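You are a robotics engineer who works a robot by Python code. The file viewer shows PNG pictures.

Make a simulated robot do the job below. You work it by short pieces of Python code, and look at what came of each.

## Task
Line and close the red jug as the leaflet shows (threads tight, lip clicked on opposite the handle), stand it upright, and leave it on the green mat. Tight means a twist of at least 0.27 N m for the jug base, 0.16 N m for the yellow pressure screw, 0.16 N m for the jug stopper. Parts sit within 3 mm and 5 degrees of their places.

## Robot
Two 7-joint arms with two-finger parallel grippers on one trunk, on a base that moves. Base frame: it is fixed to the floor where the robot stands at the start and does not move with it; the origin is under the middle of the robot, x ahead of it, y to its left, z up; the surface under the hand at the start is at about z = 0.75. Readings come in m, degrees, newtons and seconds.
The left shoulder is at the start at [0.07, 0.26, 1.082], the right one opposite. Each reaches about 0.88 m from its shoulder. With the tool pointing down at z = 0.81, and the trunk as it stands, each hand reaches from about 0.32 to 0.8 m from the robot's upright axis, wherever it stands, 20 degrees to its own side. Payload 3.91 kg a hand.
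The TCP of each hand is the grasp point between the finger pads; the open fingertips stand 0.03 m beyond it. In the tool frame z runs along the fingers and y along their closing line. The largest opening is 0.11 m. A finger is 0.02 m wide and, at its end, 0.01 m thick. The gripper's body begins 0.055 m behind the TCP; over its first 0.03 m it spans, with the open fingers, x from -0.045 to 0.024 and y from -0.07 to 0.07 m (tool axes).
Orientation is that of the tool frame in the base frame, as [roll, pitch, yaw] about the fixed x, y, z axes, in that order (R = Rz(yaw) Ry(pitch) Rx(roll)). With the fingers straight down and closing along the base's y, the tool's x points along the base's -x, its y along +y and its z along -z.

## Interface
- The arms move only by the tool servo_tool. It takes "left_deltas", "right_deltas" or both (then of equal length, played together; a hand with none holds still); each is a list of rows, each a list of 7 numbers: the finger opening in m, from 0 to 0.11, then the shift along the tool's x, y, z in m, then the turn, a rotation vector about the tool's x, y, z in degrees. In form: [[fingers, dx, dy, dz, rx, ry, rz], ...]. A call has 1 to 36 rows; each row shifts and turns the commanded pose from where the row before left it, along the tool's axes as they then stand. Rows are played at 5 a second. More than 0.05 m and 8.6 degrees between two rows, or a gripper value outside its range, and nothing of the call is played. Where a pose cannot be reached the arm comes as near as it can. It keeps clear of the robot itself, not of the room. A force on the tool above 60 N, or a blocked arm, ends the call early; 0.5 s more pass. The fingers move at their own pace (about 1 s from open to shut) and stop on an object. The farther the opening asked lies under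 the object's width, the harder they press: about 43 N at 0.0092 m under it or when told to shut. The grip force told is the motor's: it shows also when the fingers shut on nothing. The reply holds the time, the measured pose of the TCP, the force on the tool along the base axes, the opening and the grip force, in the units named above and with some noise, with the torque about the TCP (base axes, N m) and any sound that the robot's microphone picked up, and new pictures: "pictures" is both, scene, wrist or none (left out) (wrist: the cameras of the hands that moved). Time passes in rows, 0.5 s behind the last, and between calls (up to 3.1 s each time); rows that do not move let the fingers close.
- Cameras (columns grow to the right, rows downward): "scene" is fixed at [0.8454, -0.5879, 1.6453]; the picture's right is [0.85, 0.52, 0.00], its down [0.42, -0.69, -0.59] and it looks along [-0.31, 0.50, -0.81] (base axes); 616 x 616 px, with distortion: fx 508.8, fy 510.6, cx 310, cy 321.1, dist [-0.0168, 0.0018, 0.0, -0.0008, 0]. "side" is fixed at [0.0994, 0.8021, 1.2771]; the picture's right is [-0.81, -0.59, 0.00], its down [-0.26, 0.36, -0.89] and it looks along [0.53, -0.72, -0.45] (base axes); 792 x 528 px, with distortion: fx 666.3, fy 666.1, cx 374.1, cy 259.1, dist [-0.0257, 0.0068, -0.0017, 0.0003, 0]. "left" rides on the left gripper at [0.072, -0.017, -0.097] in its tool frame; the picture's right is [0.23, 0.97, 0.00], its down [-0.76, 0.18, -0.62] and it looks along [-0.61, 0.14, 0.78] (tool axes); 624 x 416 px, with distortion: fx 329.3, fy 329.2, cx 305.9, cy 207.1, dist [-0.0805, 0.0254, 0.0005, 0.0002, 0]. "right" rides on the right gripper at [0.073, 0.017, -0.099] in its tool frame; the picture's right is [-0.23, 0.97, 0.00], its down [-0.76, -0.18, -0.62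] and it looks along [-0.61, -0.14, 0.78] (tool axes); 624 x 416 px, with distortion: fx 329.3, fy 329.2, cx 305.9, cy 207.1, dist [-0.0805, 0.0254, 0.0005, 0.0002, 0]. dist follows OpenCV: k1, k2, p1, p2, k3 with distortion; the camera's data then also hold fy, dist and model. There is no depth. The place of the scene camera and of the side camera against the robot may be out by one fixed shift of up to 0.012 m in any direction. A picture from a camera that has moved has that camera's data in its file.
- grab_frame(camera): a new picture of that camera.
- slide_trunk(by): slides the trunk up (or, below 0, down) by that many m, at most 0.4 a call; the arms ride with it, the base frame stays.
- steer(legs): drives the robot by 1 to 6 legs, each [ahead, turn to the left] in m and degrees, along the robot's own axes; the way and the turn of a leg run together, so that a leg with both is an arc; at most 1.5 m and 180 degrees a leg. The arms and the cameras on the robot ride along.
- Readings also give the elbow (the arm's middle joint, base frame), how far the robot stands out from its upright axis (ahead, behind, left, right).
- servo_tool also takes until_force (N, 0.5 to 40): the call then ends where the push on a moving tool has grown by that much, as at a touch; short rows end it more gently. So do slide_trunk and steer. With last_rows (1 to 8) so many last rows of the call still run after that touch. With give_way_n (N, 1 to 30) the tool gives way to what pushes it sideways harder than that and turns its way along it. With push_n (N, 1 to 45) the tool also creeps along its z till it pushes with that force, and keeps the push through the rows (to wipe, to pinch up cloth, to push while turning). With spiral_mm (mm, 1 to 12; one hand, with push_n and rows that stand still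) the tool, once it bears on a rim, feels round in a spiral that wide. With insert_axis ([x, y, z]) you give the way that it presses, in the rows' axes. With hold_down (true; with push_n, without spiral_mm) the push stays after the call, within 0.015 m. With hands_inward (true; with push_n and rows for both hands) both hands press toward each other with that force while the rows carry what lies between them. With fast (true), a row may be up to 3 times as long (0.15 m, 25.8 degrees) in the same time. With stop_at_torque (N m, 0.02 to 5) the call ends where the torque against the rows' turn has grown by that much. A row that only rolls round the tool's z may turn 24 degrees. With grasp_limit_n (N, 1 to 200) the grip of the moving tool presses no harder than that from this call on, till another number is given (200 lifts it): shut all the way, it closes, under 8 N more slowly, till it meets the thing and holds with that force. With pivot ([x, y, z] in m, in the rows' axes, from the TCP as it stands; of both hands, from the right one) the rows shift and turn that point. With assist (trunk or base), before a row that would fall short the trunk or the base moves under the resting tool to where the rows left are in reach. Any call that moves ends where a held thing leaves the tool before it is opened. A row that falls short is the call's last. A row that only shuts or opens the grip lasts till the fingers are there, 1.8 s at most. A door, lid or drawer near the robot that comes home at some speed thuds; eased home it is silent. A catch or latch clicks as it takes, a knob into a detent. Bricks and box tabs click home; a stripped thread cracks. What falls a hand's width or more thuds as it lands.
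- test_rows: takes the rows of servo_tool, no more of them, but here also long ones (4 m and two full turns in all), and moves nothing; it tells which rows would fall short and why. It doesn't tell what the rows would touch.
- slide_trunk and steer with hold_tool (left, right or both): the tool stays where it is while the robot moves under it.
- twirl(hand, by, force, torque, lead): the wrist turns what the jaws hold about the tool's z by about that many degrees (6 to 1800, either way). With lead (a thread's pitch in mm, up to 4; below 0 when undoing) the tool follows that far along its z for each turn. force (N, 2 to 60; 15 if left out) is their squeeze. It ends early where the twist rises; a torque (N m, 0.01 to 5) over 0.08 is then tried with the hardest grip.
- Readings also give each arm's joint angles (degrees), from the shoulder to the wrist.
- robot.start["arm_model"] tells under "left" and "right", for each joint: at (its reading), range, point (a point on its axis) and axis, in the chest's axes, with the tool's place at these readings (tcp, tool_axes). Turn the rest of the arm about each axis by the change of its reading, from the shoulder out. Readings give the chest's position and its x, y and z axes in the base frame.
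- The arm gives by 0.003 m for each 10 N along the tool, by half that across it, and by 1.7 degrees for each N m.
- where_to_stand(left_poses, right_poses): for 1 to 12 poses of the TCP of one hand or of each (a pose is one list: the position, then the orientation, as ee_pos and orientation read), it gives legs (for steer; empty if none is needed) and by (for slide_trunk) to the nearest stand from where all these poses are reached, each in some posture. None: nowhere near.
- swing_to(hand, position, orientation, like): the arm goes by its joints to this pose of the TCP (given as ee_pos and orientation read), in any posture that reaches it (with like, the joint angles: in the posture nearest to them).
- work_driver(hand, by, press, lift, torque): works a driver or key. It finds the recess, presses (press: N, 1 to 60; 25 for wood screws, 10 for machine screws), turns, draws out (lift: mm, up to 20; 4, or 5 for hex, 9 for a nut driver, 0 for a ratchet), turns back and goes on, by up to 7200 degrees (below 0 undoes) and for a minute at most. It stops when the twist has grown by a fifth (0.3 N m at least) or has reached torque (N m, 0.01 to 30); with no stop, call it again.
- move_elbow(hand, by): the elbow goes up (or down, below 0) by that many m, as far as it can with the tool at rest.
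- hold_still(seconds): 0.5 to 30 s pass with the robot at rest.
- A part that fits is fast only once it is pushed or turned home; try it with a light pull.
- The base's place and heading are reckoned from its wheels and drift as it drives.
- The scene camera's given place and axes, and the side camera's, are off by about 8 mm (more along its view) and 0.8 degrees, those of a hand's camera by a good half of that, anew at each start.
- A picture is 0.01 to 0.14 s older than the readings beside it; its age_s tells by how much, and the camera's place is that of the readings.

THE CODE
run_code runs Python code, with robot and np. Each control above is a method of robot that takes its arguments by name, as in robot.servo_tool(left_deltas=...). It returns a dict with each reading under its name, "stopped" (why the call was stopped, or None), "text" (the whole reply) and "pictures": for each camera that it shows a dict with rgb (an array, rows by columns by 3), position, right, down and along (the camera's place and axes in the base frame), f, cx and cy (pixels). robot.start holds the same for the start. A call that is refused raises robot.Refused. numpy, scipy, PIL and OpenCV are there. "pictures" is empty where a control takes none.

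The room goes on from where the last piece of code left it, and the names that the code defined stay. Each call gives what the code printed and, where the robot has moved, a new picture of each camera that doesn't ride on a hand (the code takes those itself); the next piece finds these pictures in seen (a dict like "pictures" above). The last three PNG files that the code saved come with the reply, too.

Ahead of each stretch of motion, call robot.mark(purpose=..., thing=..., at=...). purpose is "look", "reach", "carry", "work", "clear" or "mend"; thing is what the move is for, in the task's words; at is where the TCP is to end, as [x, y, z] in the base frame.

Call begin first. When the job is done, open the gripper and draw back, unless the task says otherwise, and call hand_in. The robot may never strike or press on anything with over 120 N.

Request:
begin()

```text
The code runs in /workdir/runs/start0.
time: 0.0
left_ee_pos: [0.6206, 0.1731, 1.099]
left_orientation: [-180.0, -0.1, 180.0]
left_force: [0.0, 0.0, -1.2]
left_moment: [0.03, -0.01, 0.01]
left_width: 0.1099
left_finger_force: 0.1
left_joint angles: [130.6, -2.6, -141.5, 49.9, -83.6, 63.1, 126.0]
left_elbow: [0.3736, 0.2218, 1.3081]
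right_ee_pos: [0.5808, -0.2505, 1.0803]
right_orientation: [180.0, 0.0, -180.0]
right_force: [0.0, -0.3, -0.3]
right_moment: [0.0, 0.02, -0.03]
right_width: 0.1102
right_finger_force: 0.0
right_joint angles: [133.4, 17.2, -127.0, 73.7, -83.6, 45.0, 135.2]
right_elbow: [0.3525, -0.3469, 1.3234]
trunk travel left (down, up): [-0.592, 0.348]
robot x, y, heading: [0.0008, -0.001, 0.2]
stands out: [0.675, 0.284, 0.325, 0.432]
chest position: [-0.0007, 0.0007, 1.0811]
chest axes: [[1.0, 0.0, -0.0002], [0.0, 1.0, 0.0001], [0.0002, -0.0001, 1.0]]
at 0 s; pictures: scene, side
```

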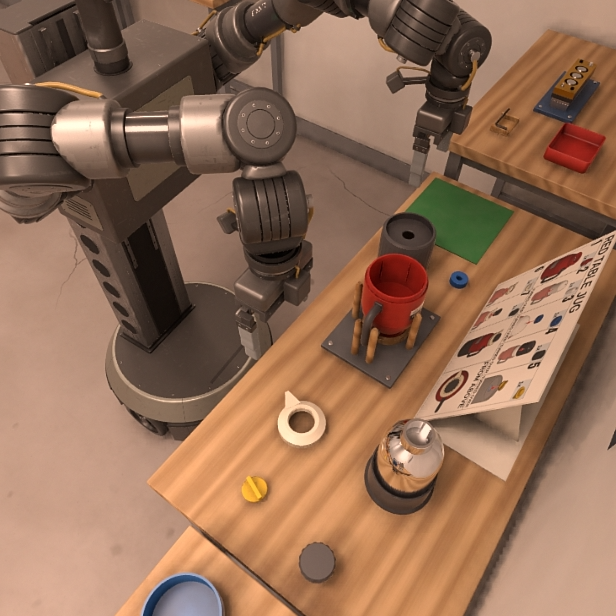

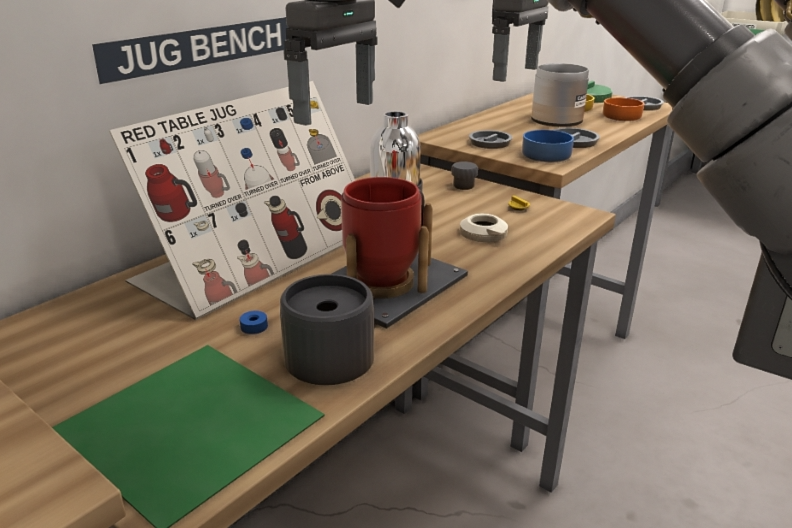

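```python
from PIL import Image
import cv2, os
print(os.getcwd())
print(robot.start.keys())
print(robot.start['arm_model'])
P={}
for c in ['scene','side','left','right']:
    r=robot.grab_frame(camera=c)
    P[c]=r['pictures'][c]
    print(c,{k:v for k,v in P[c].items() if k!='rgb'})
    Image.fromarray(P[c]['rgb']).save(f'{c}0.png')
def crop(p,box,s,name):
    im=Image.fromarray(p['rgb'] if isinstance(p,dict) else p).crop(box)
    im=im.resize((int(im.width*s),int(im.height*s)),Image.LANCZOS); im.save(name)
crop(P['side'],(100,70,380,330),4,'a.png')
```

```text
/workdir/runs/start0
dict_keys(['stopped', 'text', 'time', 'left_ee_pos', 'left_orientation', 'left_force', 'left_moment', 'left_width', 'left_finger_force', 'left_joint angles', 'left_elbow', 'right_ee_pos', 'right_orientation', 'right_force', 'right_moment', 'right_width', 'right_finger_force', 'right_joint angles', 'right_elbow', 'trunk travel left (down, up)', 'robot x, y, heading', 'stands out', 'chest position', 'chest axes', 'pictures', 'arm_model'])
{'left': {'at': [130.57, -2.59, -141.51, 49.9, -83.65, 63.1, 126.02], 'range': [[-66.0, 170.0], [-23.0, 147.0], [-147.0, 147.0], [2.0, 144.0], [-84.0, 84.0], [-115.0, 115.0], [-172.0, 172.0]], 'point': [[0.0698, 0.1879, 0.0001], [0.0698, 0.2602, 0.0001], [0.1559, 0.2551, 0.0738], [0.372, 0.2238, 0.227], [0.5802, 0.1181, 0.243], [0.6209, 0.174, 0.208], [0.6209, 0.174, 0.153]], 'axis': [[0.0, -1.0, 0.0001], [-0.6506, 0.0, 0.7595], [-0.7587, 0.0452, -0.6499], [0.4318, 0.7819, -0.4496], [-0.266, -0.3659, -0.8918], [-0.8088, 0.5881, 0.0], [0.0, 0.0, 1.0]], 'slides': [False, False, False, False, False, False, False], 'tcp': [0.6209, 0.174, 0.018], 'tool_axes': [[-1.0, 0.0001, 0.0], [0.0001, 1.0, 0.0], [0.0, 0.0, -1.0]]}, 'right': {'at': [133.42, 17.19, -126.96, 73.68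, -83.65, 45.02, 135.19], 'range': [[-66.0, 170.0], [-23.0, 147.0], [-147.0, 147.0], [2.0, 144.0], [-84.0, 84.0], [-115.0, 115.0], [-172.0, 172.0]], 'point': [[0.0698, -0.1877, 0.0001], [0.0698, -0.2601, 0.0001], [0.1485, -0.2936, 0.0747], [0.3504, -0.3482, 0.2402], [0.5414, -0.2129, 0.2438], [0.5803, -0.2516, 0.189], [0.5803, -0.2516, 0.134]], 'axis': [[0.0, -1.0, 0.0001], [0.6875, 0.0, -0.7261], [0.6937, -0.2954, 0.6569], [-0.4204, 0.5744, 0.7024], [0.5015, -0.498, 0.7075], [0.705, 0.7092, -0.0005], [-0.0003, -0.0004, -1.0]], 'slides': [False, False, False, False, False, False, False], 'tcp': [0.5803, -0.2517, -0.001], 'tool_axes': [[-1.0, 0.0004, 0.0003], [0.0004, 1.0, -0.0004], [-0.0003, -0.0004, -1.0]]}}
scene {'position': array([ 0.8454, -0.5879,  1.6453]), 'right': array([0.8535, 0.5212, 0.    ]), 'down': array([ 0.4204, -0.6885, -0.591 ]), 'along': array([-0.308 ,  0.5044, -0.8067]), 'f': 508.8, 'cx': 310.0, 'cy': 321.1, 'fy': 510.6, 'dist': array([-0.0168,  0.0018,  0.    , -0.0008,  0.    ]), 'model': 'radial', 'age_s': 0.051}
side {'position': array([0.0994, 0.8021, 1.2771]), 'right': array([-0.8086, -0.5883,  0.    ]), 'down': array([-0.2629,  0.3614, -0.8946]), 'along': array([ 0.5263, -0.7234, -0.4469]), 'f': 666.3, 'cx': 374.1, 'cy': 259.1, 'fy': 666.1, 'dist': array([-0.0257,  0.0068, -0.0017,  0.0003,  0.    ]), 'model': 'radial', 'age_s': 0.044}
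left {'position': array([0.5495, 0.1566, 1.1959]), 'right': array([-2.268e-01,  9.740e-01, -3.000e-04]), 'down': array([0.7626, 0.1779, 0.6219]), 'along': array([ 0.6058,  0.1408, -0.7831]), 'f': 329.3, 'cx': 305.9, 'cy': 207.1, 'fy': 329.2, 'dist': array([-0.0805,  0.0254,  0.0005,  0.0002,  0.    ]), 'model': 'radial', 'age_s': 0.056}
right {'position': array([ 0.5083, -0.2359,  1.1803]), 'right': array([ 2.275e-01,  9.738e-01, -8.000e-04]), 'down': array([ 0.7629, -0.1778,  0.6216]), 'along': array([ 0.6052, -0.142 , -0.7833]), 'f': 329.3, 'cx': 305.9, 'cy': 207.1, 'fy': 329.2, 'dist': array([-0.0805,  0.0254,  0.0005,  0.0002,  0.    ]), 'model': 'radial', 'age_s': 0.045}
at 0 s; pictures: left0.png, right0.png, a.png
```

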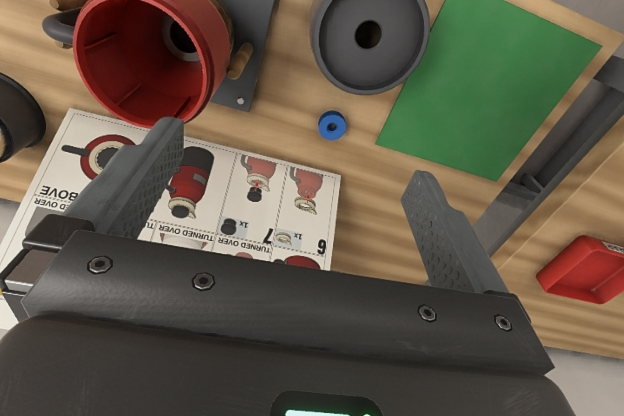

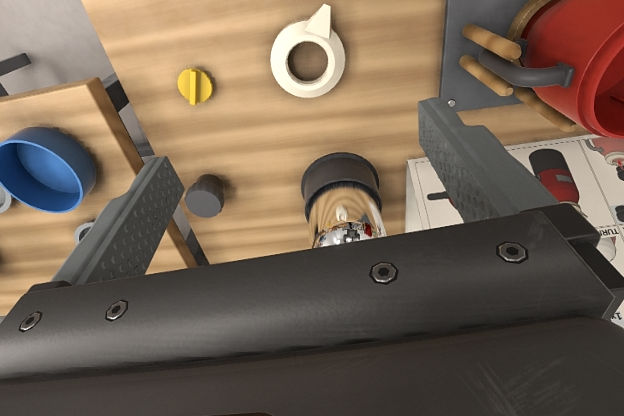

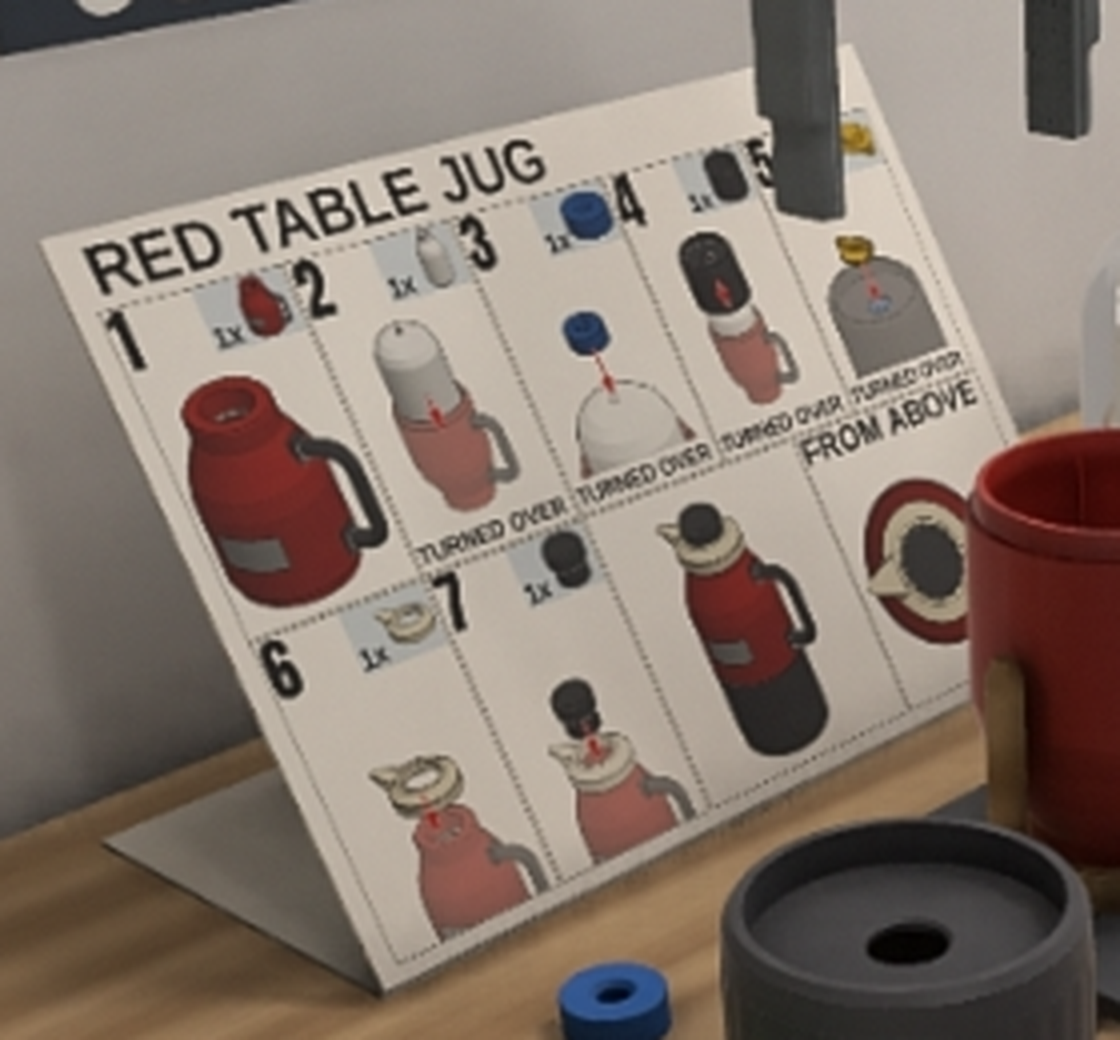

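```python
def avg(cam,n=8):
    ims=[robot.grab_frame(camera=cam)['pictures'][cam] for _ in range(n)]
    p=dict(ims[-1]); p['rgb']=np.mean([i['rgb'].astype(float) for i in ims],0).round().astype(np.uint8)
    return p
for c in ['scene','side','left','right']:
    P[c]=avg(c)
P0=dict(P)
crop(P['side'],(230,90,550,400),3.5,'a.png')
crop(P['scene'],(300,170,540,410),4.5,'b.png')
crop(P['scene'],(220,370,470,600),4.5,'c.png')
```

```text
at 0 s; pictures: a.png, b.png, c.png
```

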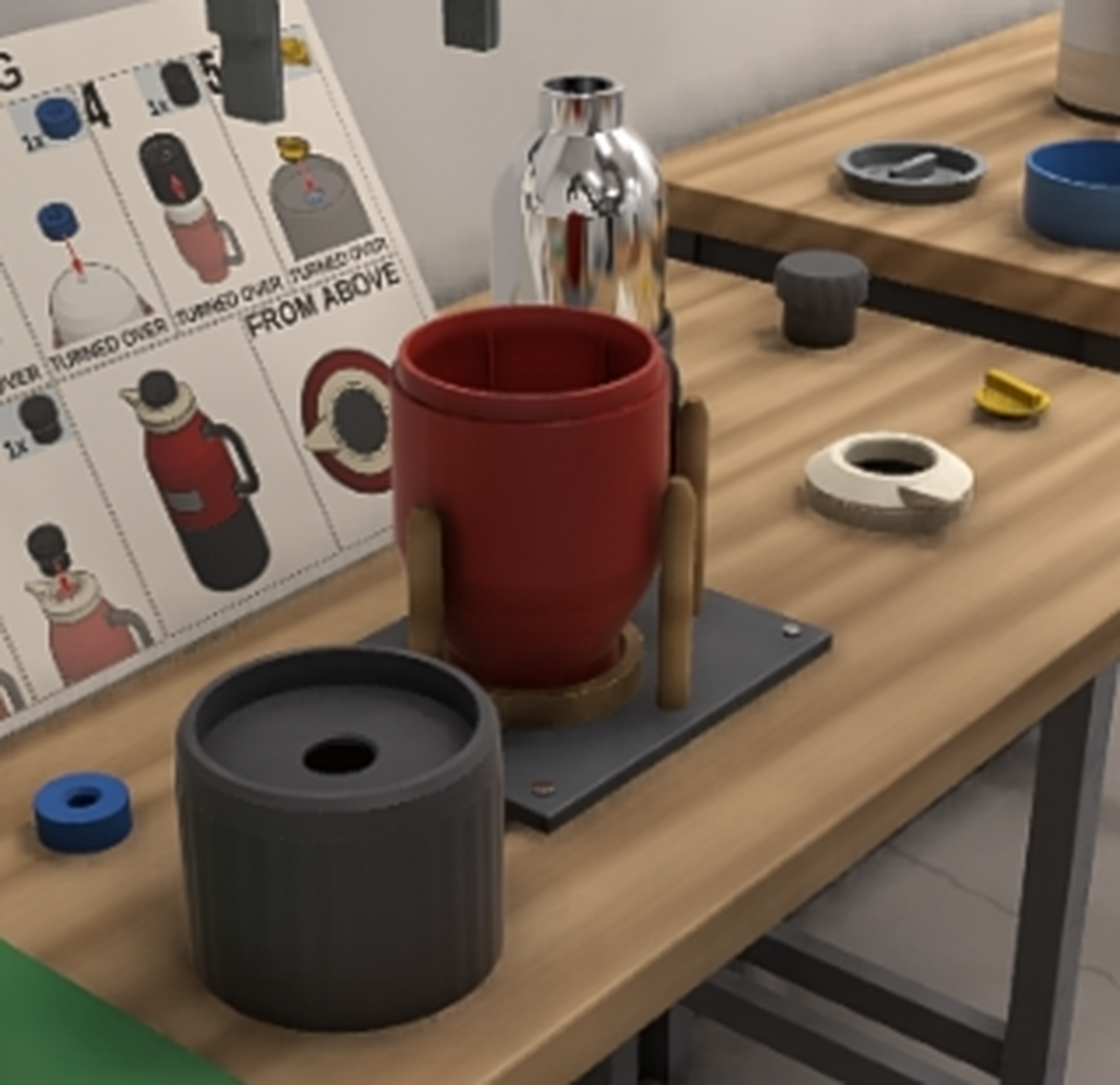

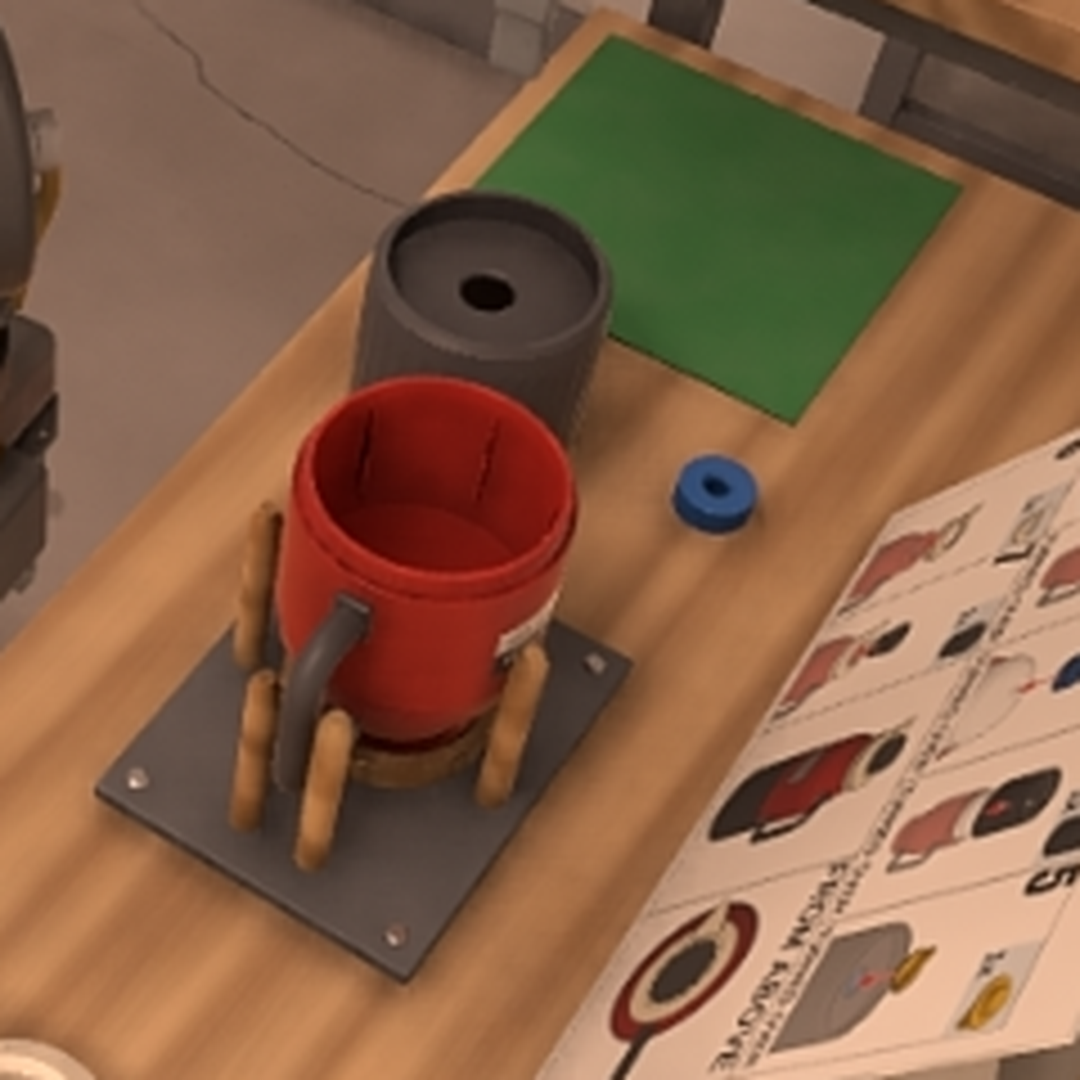

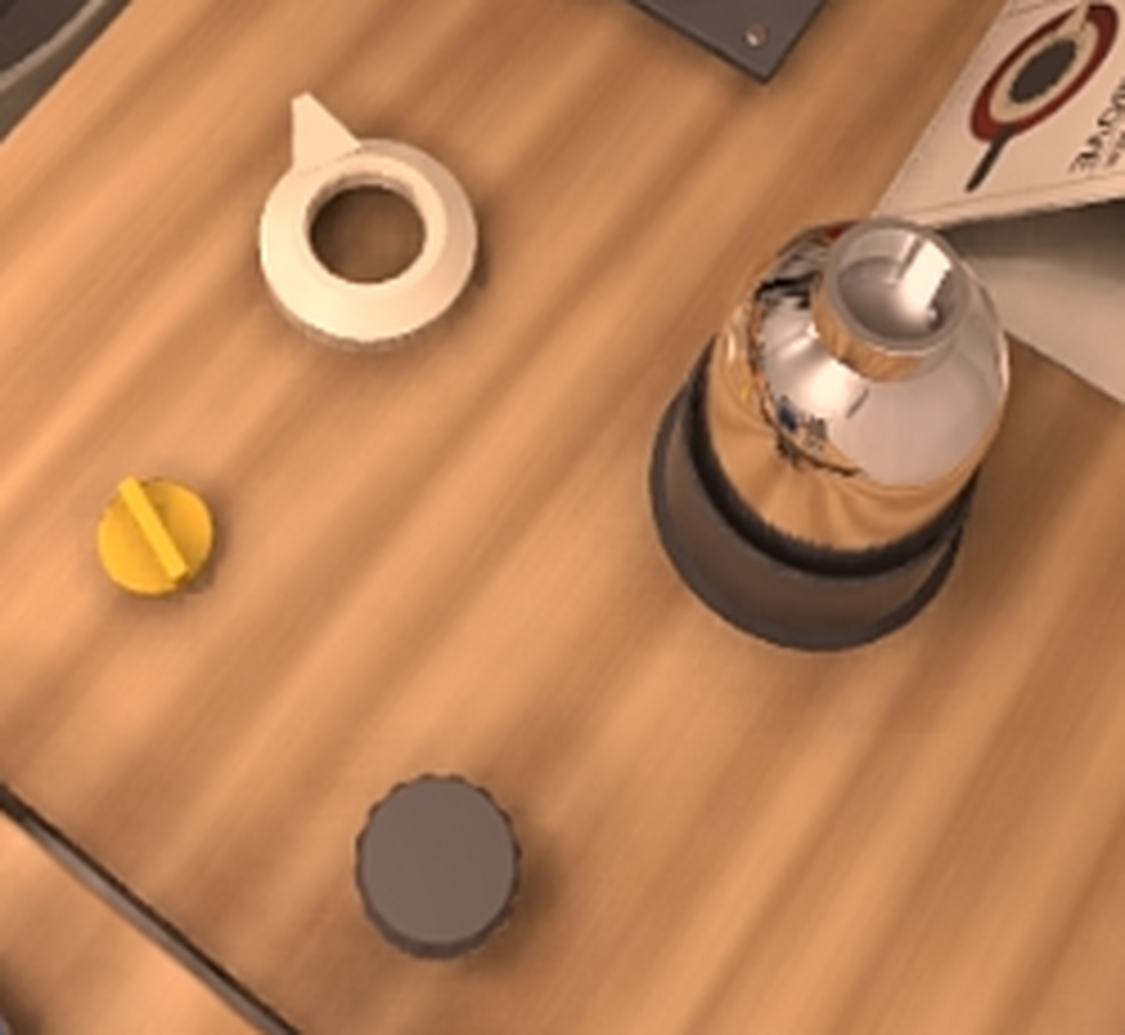

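```python
crop(P['left'],(0,0,320,260),3.5,'a.png')
crop(P['left'],(290,0,624,230),3.5,'b.png')
crop(P['right'],(150,0,624,260),2.6,'c.png')
```

```text
at 0 s; pictures: a.png, b.png, c.png
```

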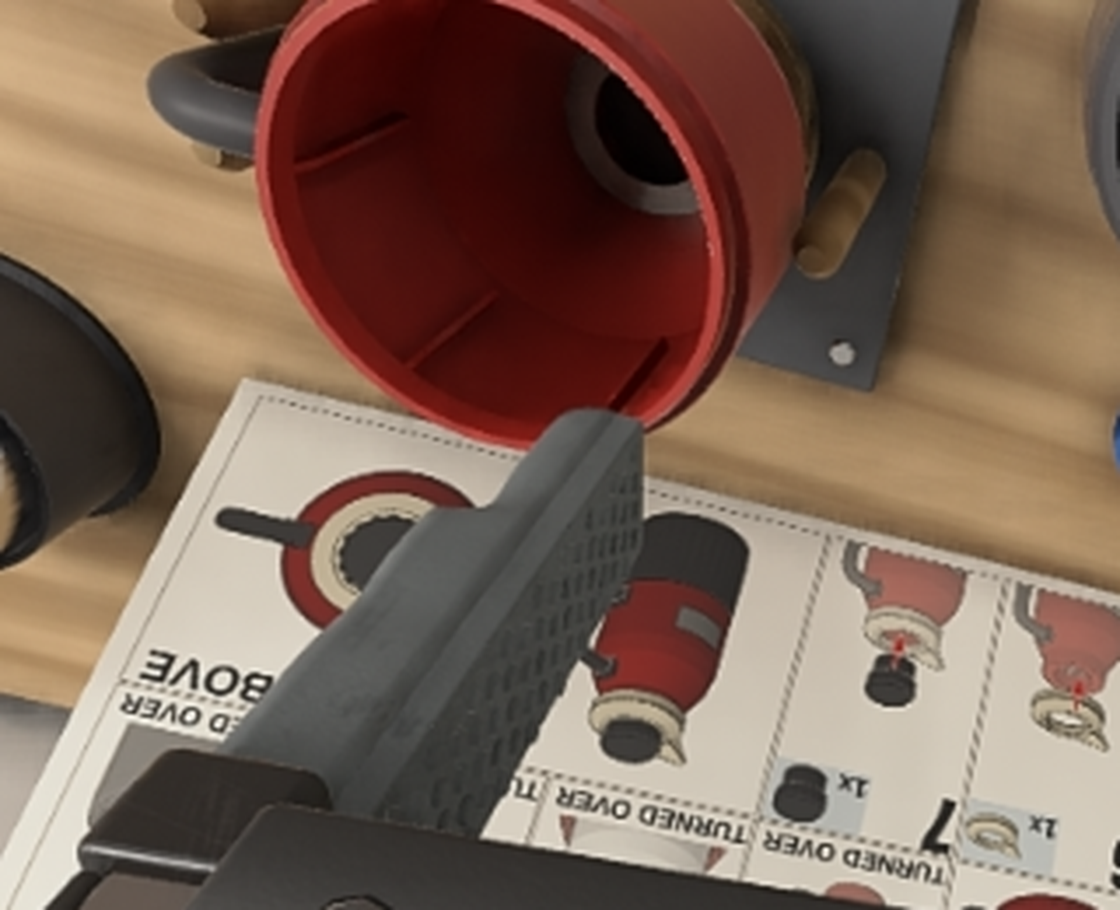

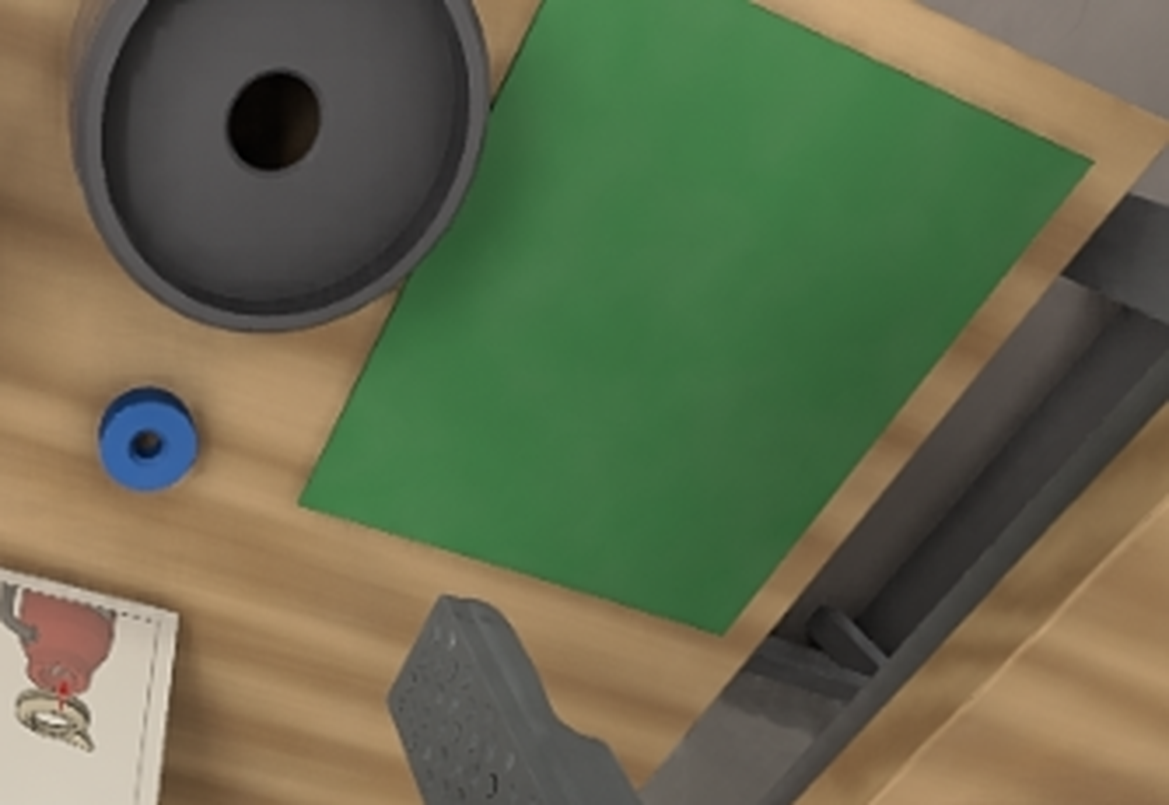

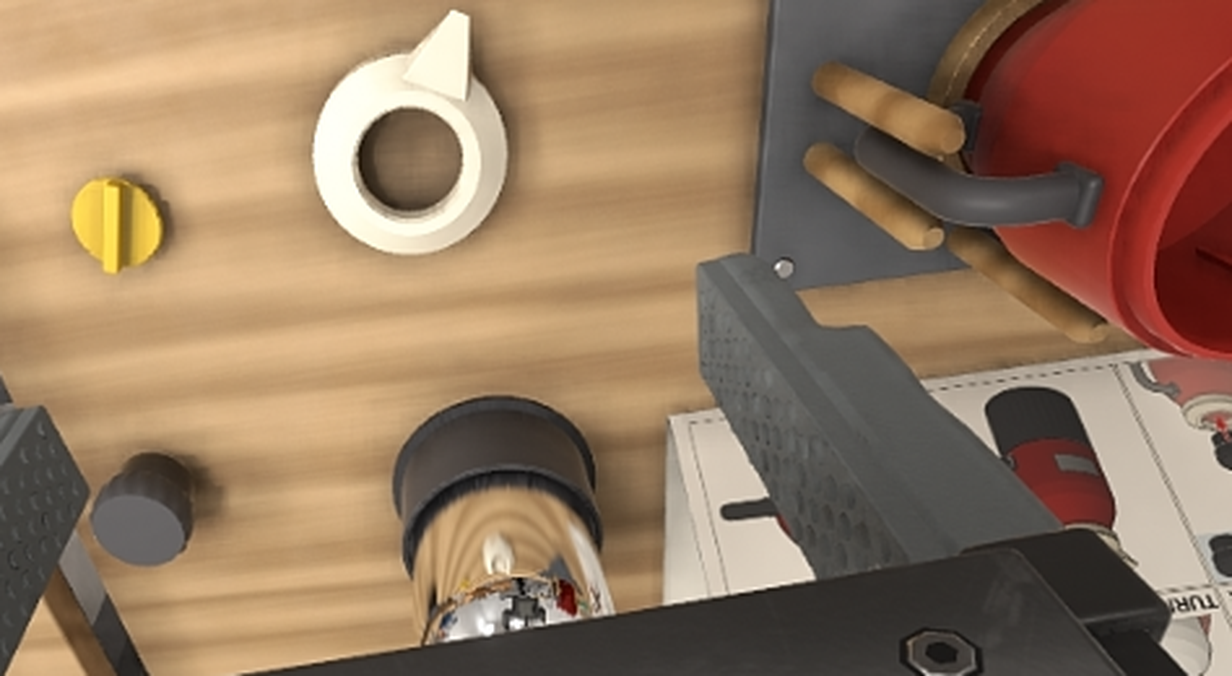

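```python
from scipy.spatial.transform import Rotation as Rot
from scipy.optimize import least_squares
from PIL import ImageDraw
np.set_printoptions(precision=4,suppress=True,linewidth=150)
def Kof(p): return np.array([[p['f'],0,p['cx']],[0,p['fy'],p['cy']],[0,0,1.]])
def Rof(p):
    M=np.array([p['right'],p['down'],p['along']],float); U,_,V=np.linalg.svd(M); return U@V
def proj(p,X):
    X=np.atleast_2d(np.array(X,float)); c=(X-p['position'])@Rof(p).T
    x=c[:,0]/c[:,2]; y=c[:,1]/c[:,2]; k1,k2,p1,p2,k3=p['dist']; r2=x*x+y*y
    d=1+k1*r2+k2*r2*r2+k3*r2**3
    xd=x*d+2*p1*x*y+p2*(r2+2*x*x); yd=y*d+p1*(r2+2*y*y)+2*p2*x*y
    return np.c_[p['f']*xd+p['cx'],p['fy']*yd+p['cy']]
def ray(p,uv):
    n=cv2.undistortPointsIter(np.array(uv,float).reshape(-1,1,2),Kof(p),np.array(p['dist'],float),None,None,(3,50,1e-10)).reshape(-1,2)
    d=np.c_[n,np.ones(len(n))]@Rof(p); return d/np.linalg.norm(d,axis=1,keepdims=True)
def onz(p,uv,z):
    d=ray(p,uv); t=(z-p['position'][2])/d[:,2]; return np.squeeze(p['position']+d*t[:,None])
def tri(obs):
    A=np.zeros((3,3));b=np.zeros(3)
    for p,uv in obs:
        d=ray(p,uv)[0]; M=np.eye(3)-np.outer(d,d); A+=M; b+=M@p['position']
    X=np.linalg.solve(A,b); return X,[ (proj(p,X)[0]-uv).round(1) for p,uv in obs]
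def tiles(items,name,h=12,s=12,cols=4):
    W=2*h*s; rows=(len(items)+cols-1)//cols
    out=Image.new('RGB',(W*cols,W*rows))
    for i,(p,uv,lab) in enumerate(items):
        M=np.array([[1/s,0,uv[0]-h],[0,1/s,uv[1]-h]])
        t=cv2.warpAffine(p['rgb'],M,(W,W),flags=cv2.INTER_CUBIC|cv2.WARP_INVERSE_MAP)
        im=Image.fromarray(t); d=ImageDraw.Draw(im); c=h*s
        for a,b in [(-20,-4),(4,20)]:
            d.line([(c+a,c),(c+b,c)],fill=(0,255,255)); d.line([(c,c+a),(c,c+b)],fill=(0,255,255))
        d.text((3,3),f'{lab} {uv[0]:.1f},{uv[1]:.1f}',fill=(255,255,255)); d.rectangle([0,0,W-1,W-1],outline=(0,0,0))
        out.paste(im,((i%cols)*W,(i//cols)*W))
    out.save(name)
def un(box,s): return lambda X,Y:(box[0]+X/s-.5,box[1]+Y/s-.5)
sb=un((300,170),4.5); sc=un((220,370),4.5); sa=un((230,90),3.5); la=un((0,0),3.5); lb=un((290,0),3.5); rc=un((150,0),2.6); sl=un((100,70),4)
F={
'mat_nl':{'scene':sb(613,35),'left':lb(1095,161)},
'mat_fl':{'scene':sb(963,186),'left':lb(724,635),'side':(53,427)},
'mat_fr':{'scene':sb(795,425),'left':lb(299,504),'side':(208,345)},
'blue':{'scene':sb(716,484),'left':lb(146,444),'side':sa(84,797)},
'hole':{'scene':sb(488,292),'left':lb(273,120),'side':sa(340,755)},
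's_fl':{'scene':sb(595,662),'left':la(842,353)},
's_fr':{'scene':sb(396,936),'right':rc(784,267)},
's_nr':{'scene':sb(137,778),'side':sa(791,630)},
'leaf_l':{'scene':sb(890,516),'left':lb(178,613),'side':sl(384,992)},
'leaf_r':{'scene':sc(872,218),'left':la(243,379),'right':rc(668,416)},
'lip':{'scene':sc(368,227),'right':rc(410,163),'side':sa(890,455)},
'stop':{'scene':sc(438,858),'right':rc(137,528),'side':sa(822,266)},
'yel':{'scene':sc(153,529),'right':rc(111,227),'side':sa(1014,381)},
'spout':{'scene':sc(301,96),'right':rc(460,12)},
'leaf_tl':{'side':sl(40,239),'scene':(614,230)},
}
for k,v in F.items(): print(k,*tri([(P[c],uv) for c,uv in v.items()]))
it=[(P[c],uv,k+' '+c) for k,v in F.items() for c,uv in v.items()]
tiles(it[:20],'a.png',s=10,cols=5); tiles(it[20:],'b.png',s=10,cols=5)
```

```text
mat_nl [0.5491 0.5362 0.7722] [array([-1.8,  0.9]), array([1.1, 4. ])]
mat_fl [0.768  0.5346 0.7536] [array([-2.7,  2.1]), array([1.8, 1.4]), array([-3.8, -2.3])]
mat_fr [0.7505 0.3104 0.7547] [array([-2.6,  1.2]), array([0.8, 0.9]), array([-3. , -1.5])]
blue [0.7325 0.2365 0.77  ] [array([-2.3,  1. ]), array([0.9, 0.9]), array([-2.4, -1.3])]
hole [0.5967 0.2326 0.8365] [array([-2.2,  1.3]), array([ 1.9, -0.9]), array([-3.8, -2.1])]
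s_fl [0.7262 0.1076 0.766 ] [array([-1. ,  0.1]), array([0.5, 1.5])]
s_fr [ 0.7097 -0.0762  0.7545] [array([-2.2,  2.3]), array([4.7, 1.3])]
s_nr [ 0.5704 -0.0669  0.7687] [array([-2.2, -0.1]), array([-2.7, -0.2])]
leaf_l [0.8149 0.2751 0.7576] [array([-2.2,  0.8]), array([0.5, 1.4]), array([-1.6, -0.6])]
leaf_r [ 0.7896 -0.1354  0.7554] [array([-4.1,  4.2]), array([-0.6, -0.7]), array([7.6, 2.7])]
lip [ 0.6133 -0.2537  0.7821] [array([-4.3,  0.6]), array([4.6, 4. ]), array([-0.6,  0.4])]
stop [ 0.763  -0.4463  0.8053] [array([-4.7,  0.3]), array([3.4, 3.6]), array([-0.2,  0.9])]
yel [ 0.6085 -0.3986  0.7798] [array([-4.2, -0.3]), array([3.7, 3.6]), array([-0.7,  0.5])]
spout [ 0.5589 -0.2191  0.7842] [array([-3.8,  1.2]), array([6.1, 4.1])]
leaf_tl [0.9641 0.2634 1.0142] [array([1.1, 0.9]), array([ 1. , -0.6])]
at 0 s; pictures: a.png, b.png
```

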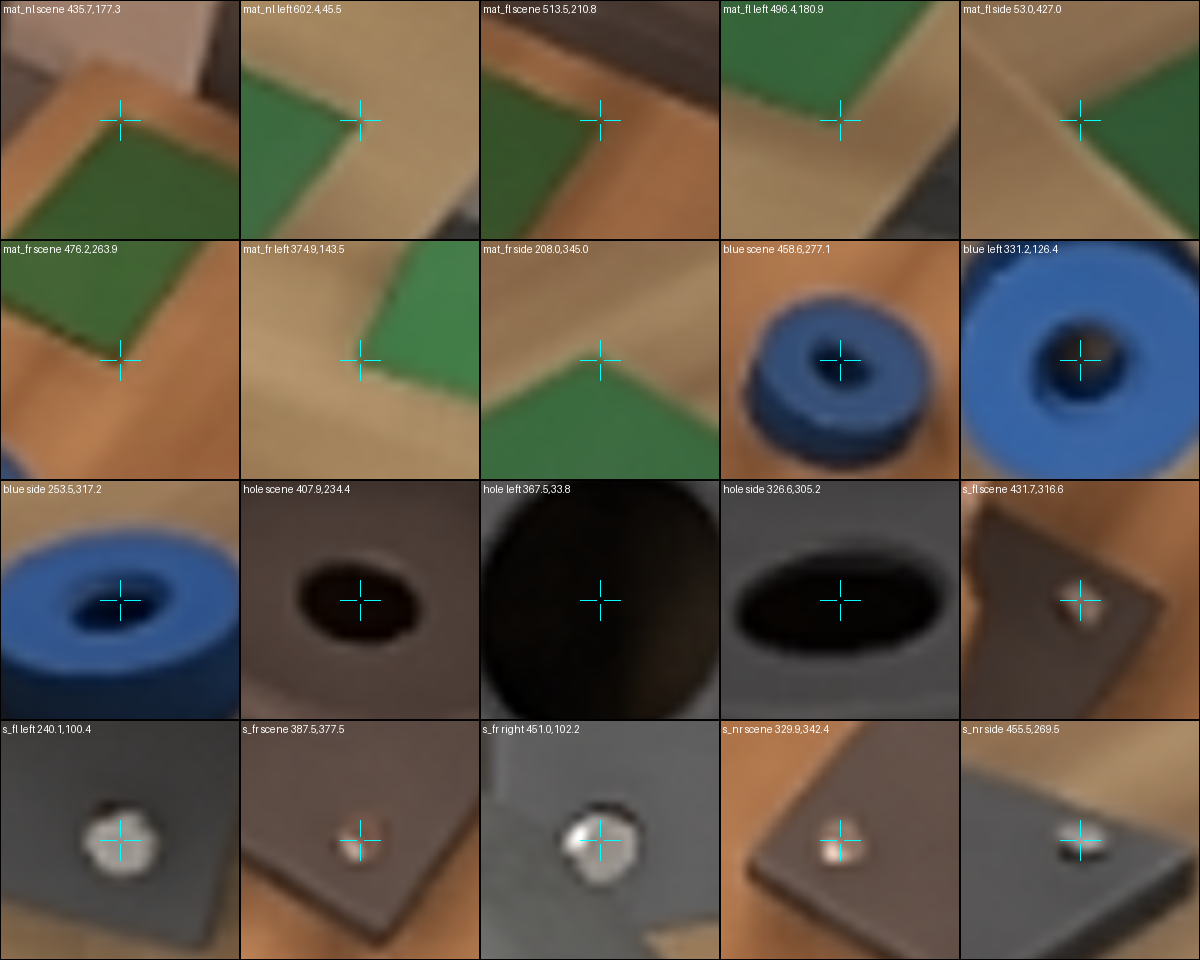

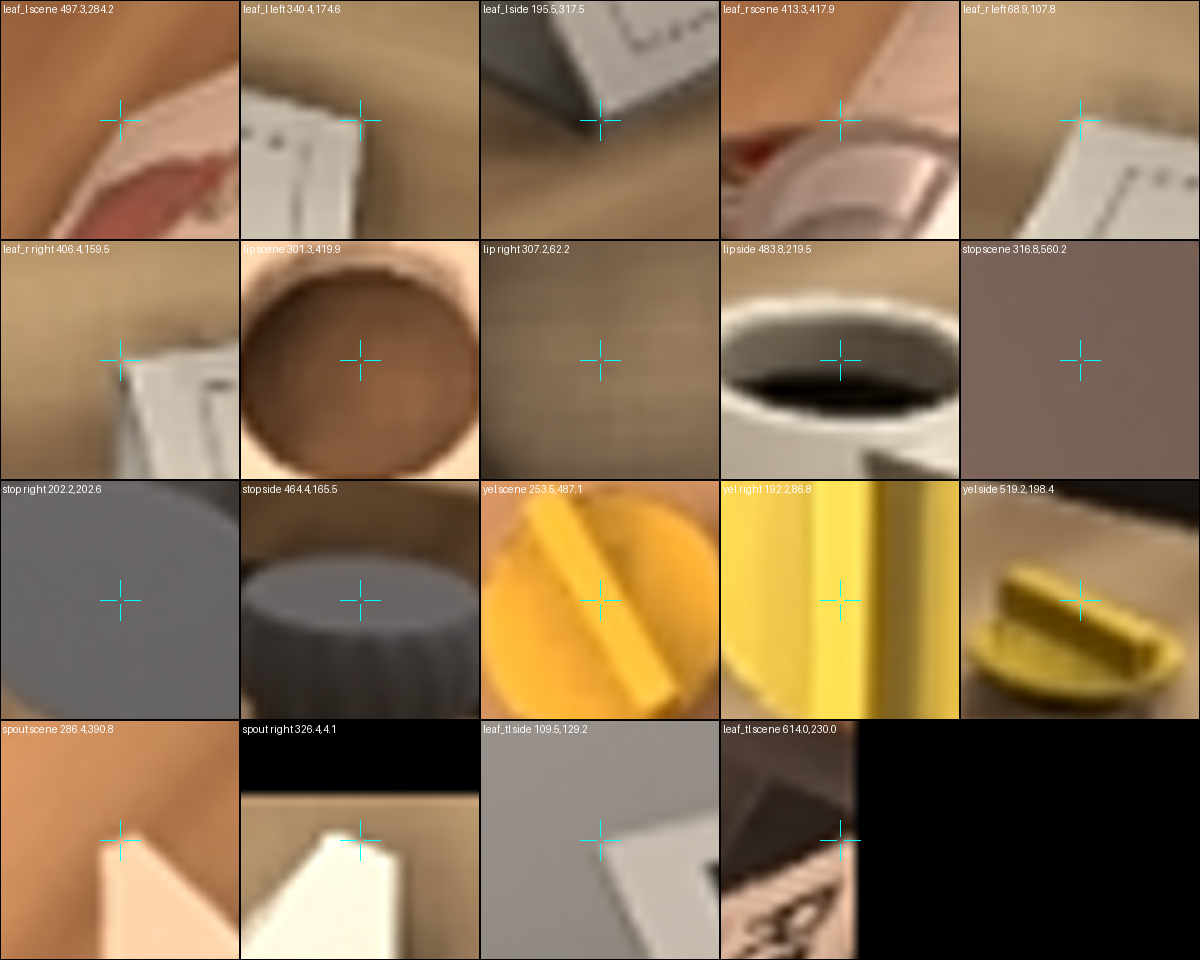

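```python
def Rrpy(o): return Rot.from_euler('xyz',o,degrees=True).as_matrix()
def pose(r,h): return np.array(r[h+'_ee_pos'],float),Rrpy(r[h+'_orientation'])
r=robot.grab_frame(camera='scene'); print(r.keys()); print(r['text'])
def view(p,box,s,name=None,pts=(),lines=(),grid=None):
    W=int((box[2]-box[0])*s);H=int((box[3]-box[1])*s)
    M=np.array([[1/s,0,box[0]],[0,1/s,box[1]]])
    t=cv2.warpAffine(p['rgb'],M,(W,H),flags=cv2.INTER_CUBIC|cv2.WARP_INVERSE_MAP)
    im=Image.fromarray(t); d=ImageDraw.Draw(im)
    f=lambda X:[tuple(q) for q in (proj(p,X)-np.array(box[:2]))*s]
    for L in lines: d.line(f(L),fill=(0,255,255))
    if len(pts):
        for q in f(pts): d.ellipse([q[0]-2,q[1]-2,q[0]+2,q[1]+2],outline=(0,255,0))
    if grid:
        for u in range(int(np.ceil(box[0]/grid))*grid,int(box[2]),grid):
            d.line([((u-box[0])*s,0),((u-box[0])*s,8)],fill=(255,255,0)); d.text(((u-box[0])*s+2,8),str(u),fill=(255,255,0))
            for v in range(int(np.ceil(box[1]/grid))*grid,int(box[3]),grid):
                x,y=(u-box[0])*s,(v-box[1])*s; d.rectangle([x-1,y-1,x,y],fill=(255,255,0))
        for v in range(int(np.ceil(box[1]/grid))*grid,int(box[3]),grid):
            d.line([(0,(v-box[1])*s),(8,(v-box[1])*s)],fill=(255,255,0)); d.text((9,(v-box[1])*s),str(v),fill=(255,255,0))
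    if name: im.save(name)
    return im
def cat(ims,name):
    out=Image.new('RGB',(sum(i.width for i in ims),max(i.height for i in ims))); x=0
    for i in ims: out.paste(i,(x,0)); x+=i.width
    out.save(name)
def fing(r,h):
    t,R=pose(r,h); w=r[h+'_width']/2; L=[]
    for s in (1,-1):
        L.append(t+np.array([[.01,s*w,-.03],[.01,s*w,.03],[.01,s*(w+.01),.03],[-.01,s*(w+.01),.03],[-.01,s*w,.03],[.01,s*w,.03],[-.01,s*w,.03],[-.01,s*w,-.03]])@R.T)
    return L
S=robot.start; L=fing(S,'left')+fing(S,'right')
cat([view(P['side'],(275,20,390,135),6,lines=L,grid=10),view(P['side'],(475,0,560,100),6,lines=L,grid=10)],'a.png')
cat([view(P['scene'],(395,100,475,200),7,lines=L,grid=10),view(P['scene'],(225,270,325,370),7,lines=L,grid=10)],'b.png')
cat([view(P['left'],(60,90,520,300),1.6,lines=L[:2]),view(P['right'],(60,90,520,300),1.6,lines=L[2:])],'c.png')
```

```text
dict_keys(['stopped', 'text', 'taken', 'pictures'])
taken
at 0 s; pictures: a.png, b.png, c.png
```

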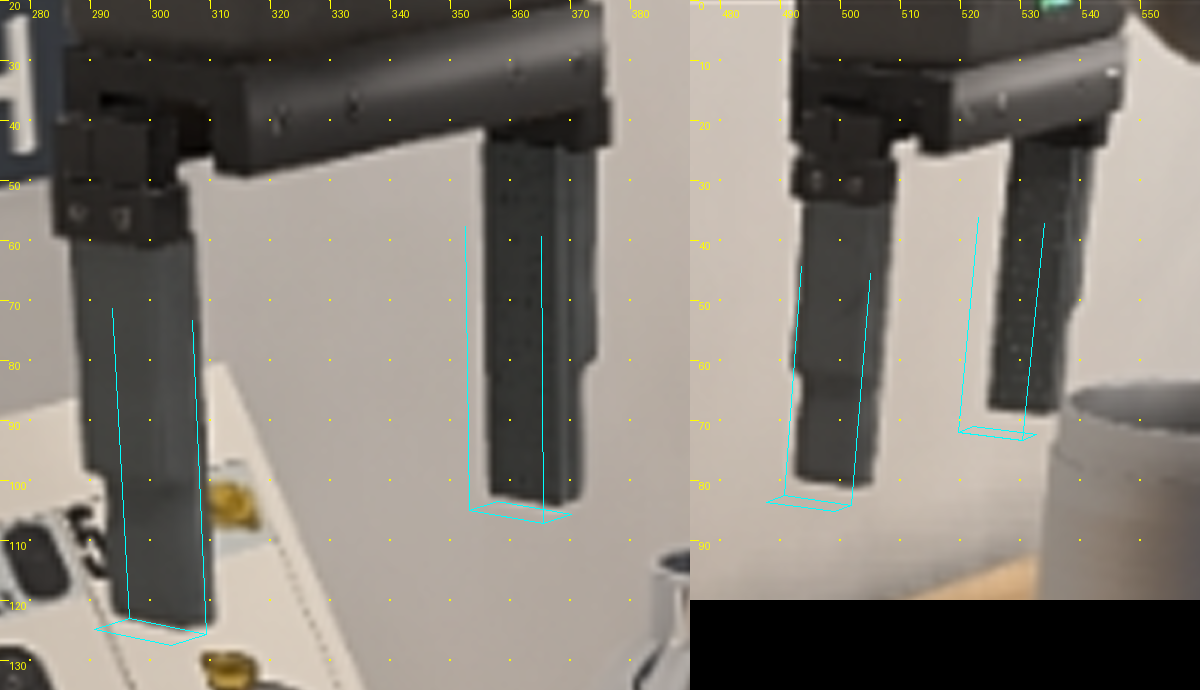

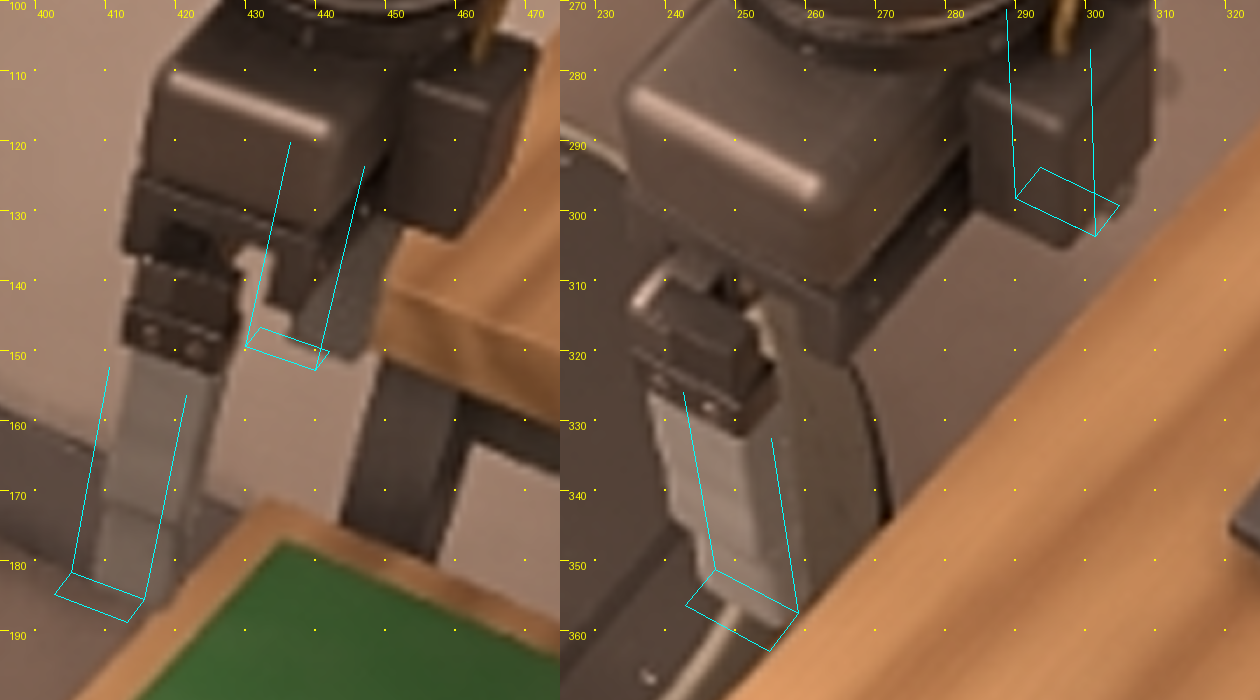

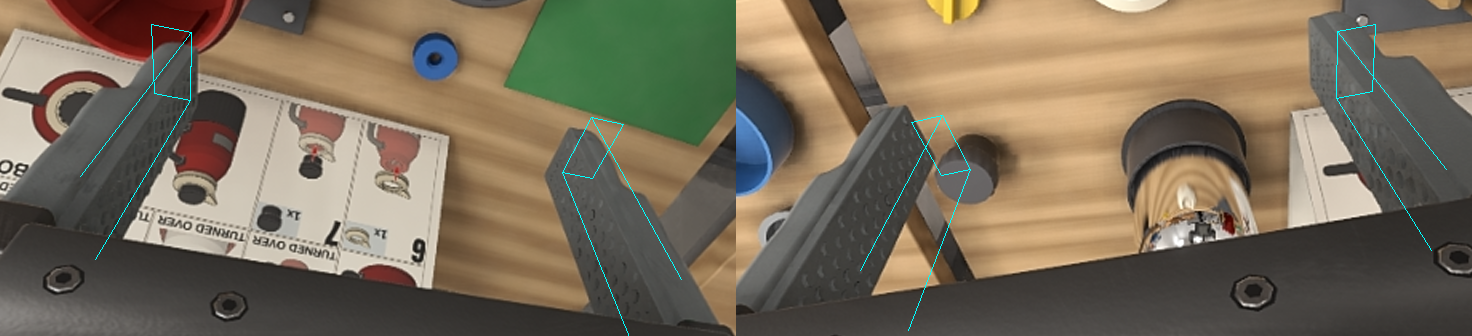

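```python
def gam(p,g=0.6):
    q=dict(p); q['rgb']=(255*(p['rgb']/255.)**g).astype(np.uint8); return q
cat([view(gam(P['left']),(120,105,200,245),7,grid=10),view(gam(P['left']),(390,160,470,300),7,grid=10)],'a.png')
cat([view(gam(P['right']),(120,145,200,285),7,grid=10),view(gam(P['right']),(405,88,485,228),7,grid=10)],'b.png')
gl=gam(P['left']);gr=gam(P['right'])
tiles([(gl,u,'l') for u in [(99.5,264),(203,281.3),(427.5,313),(503.3,322.3)]]+[(gr,u,'r') for u in [(30,321),(116.5,309.7),(383.7,272.3),(512,251.5)]],'c.png',h=18,s=8)
```

```text
at 0 s; pictures: a.png, b.png, c.png
```

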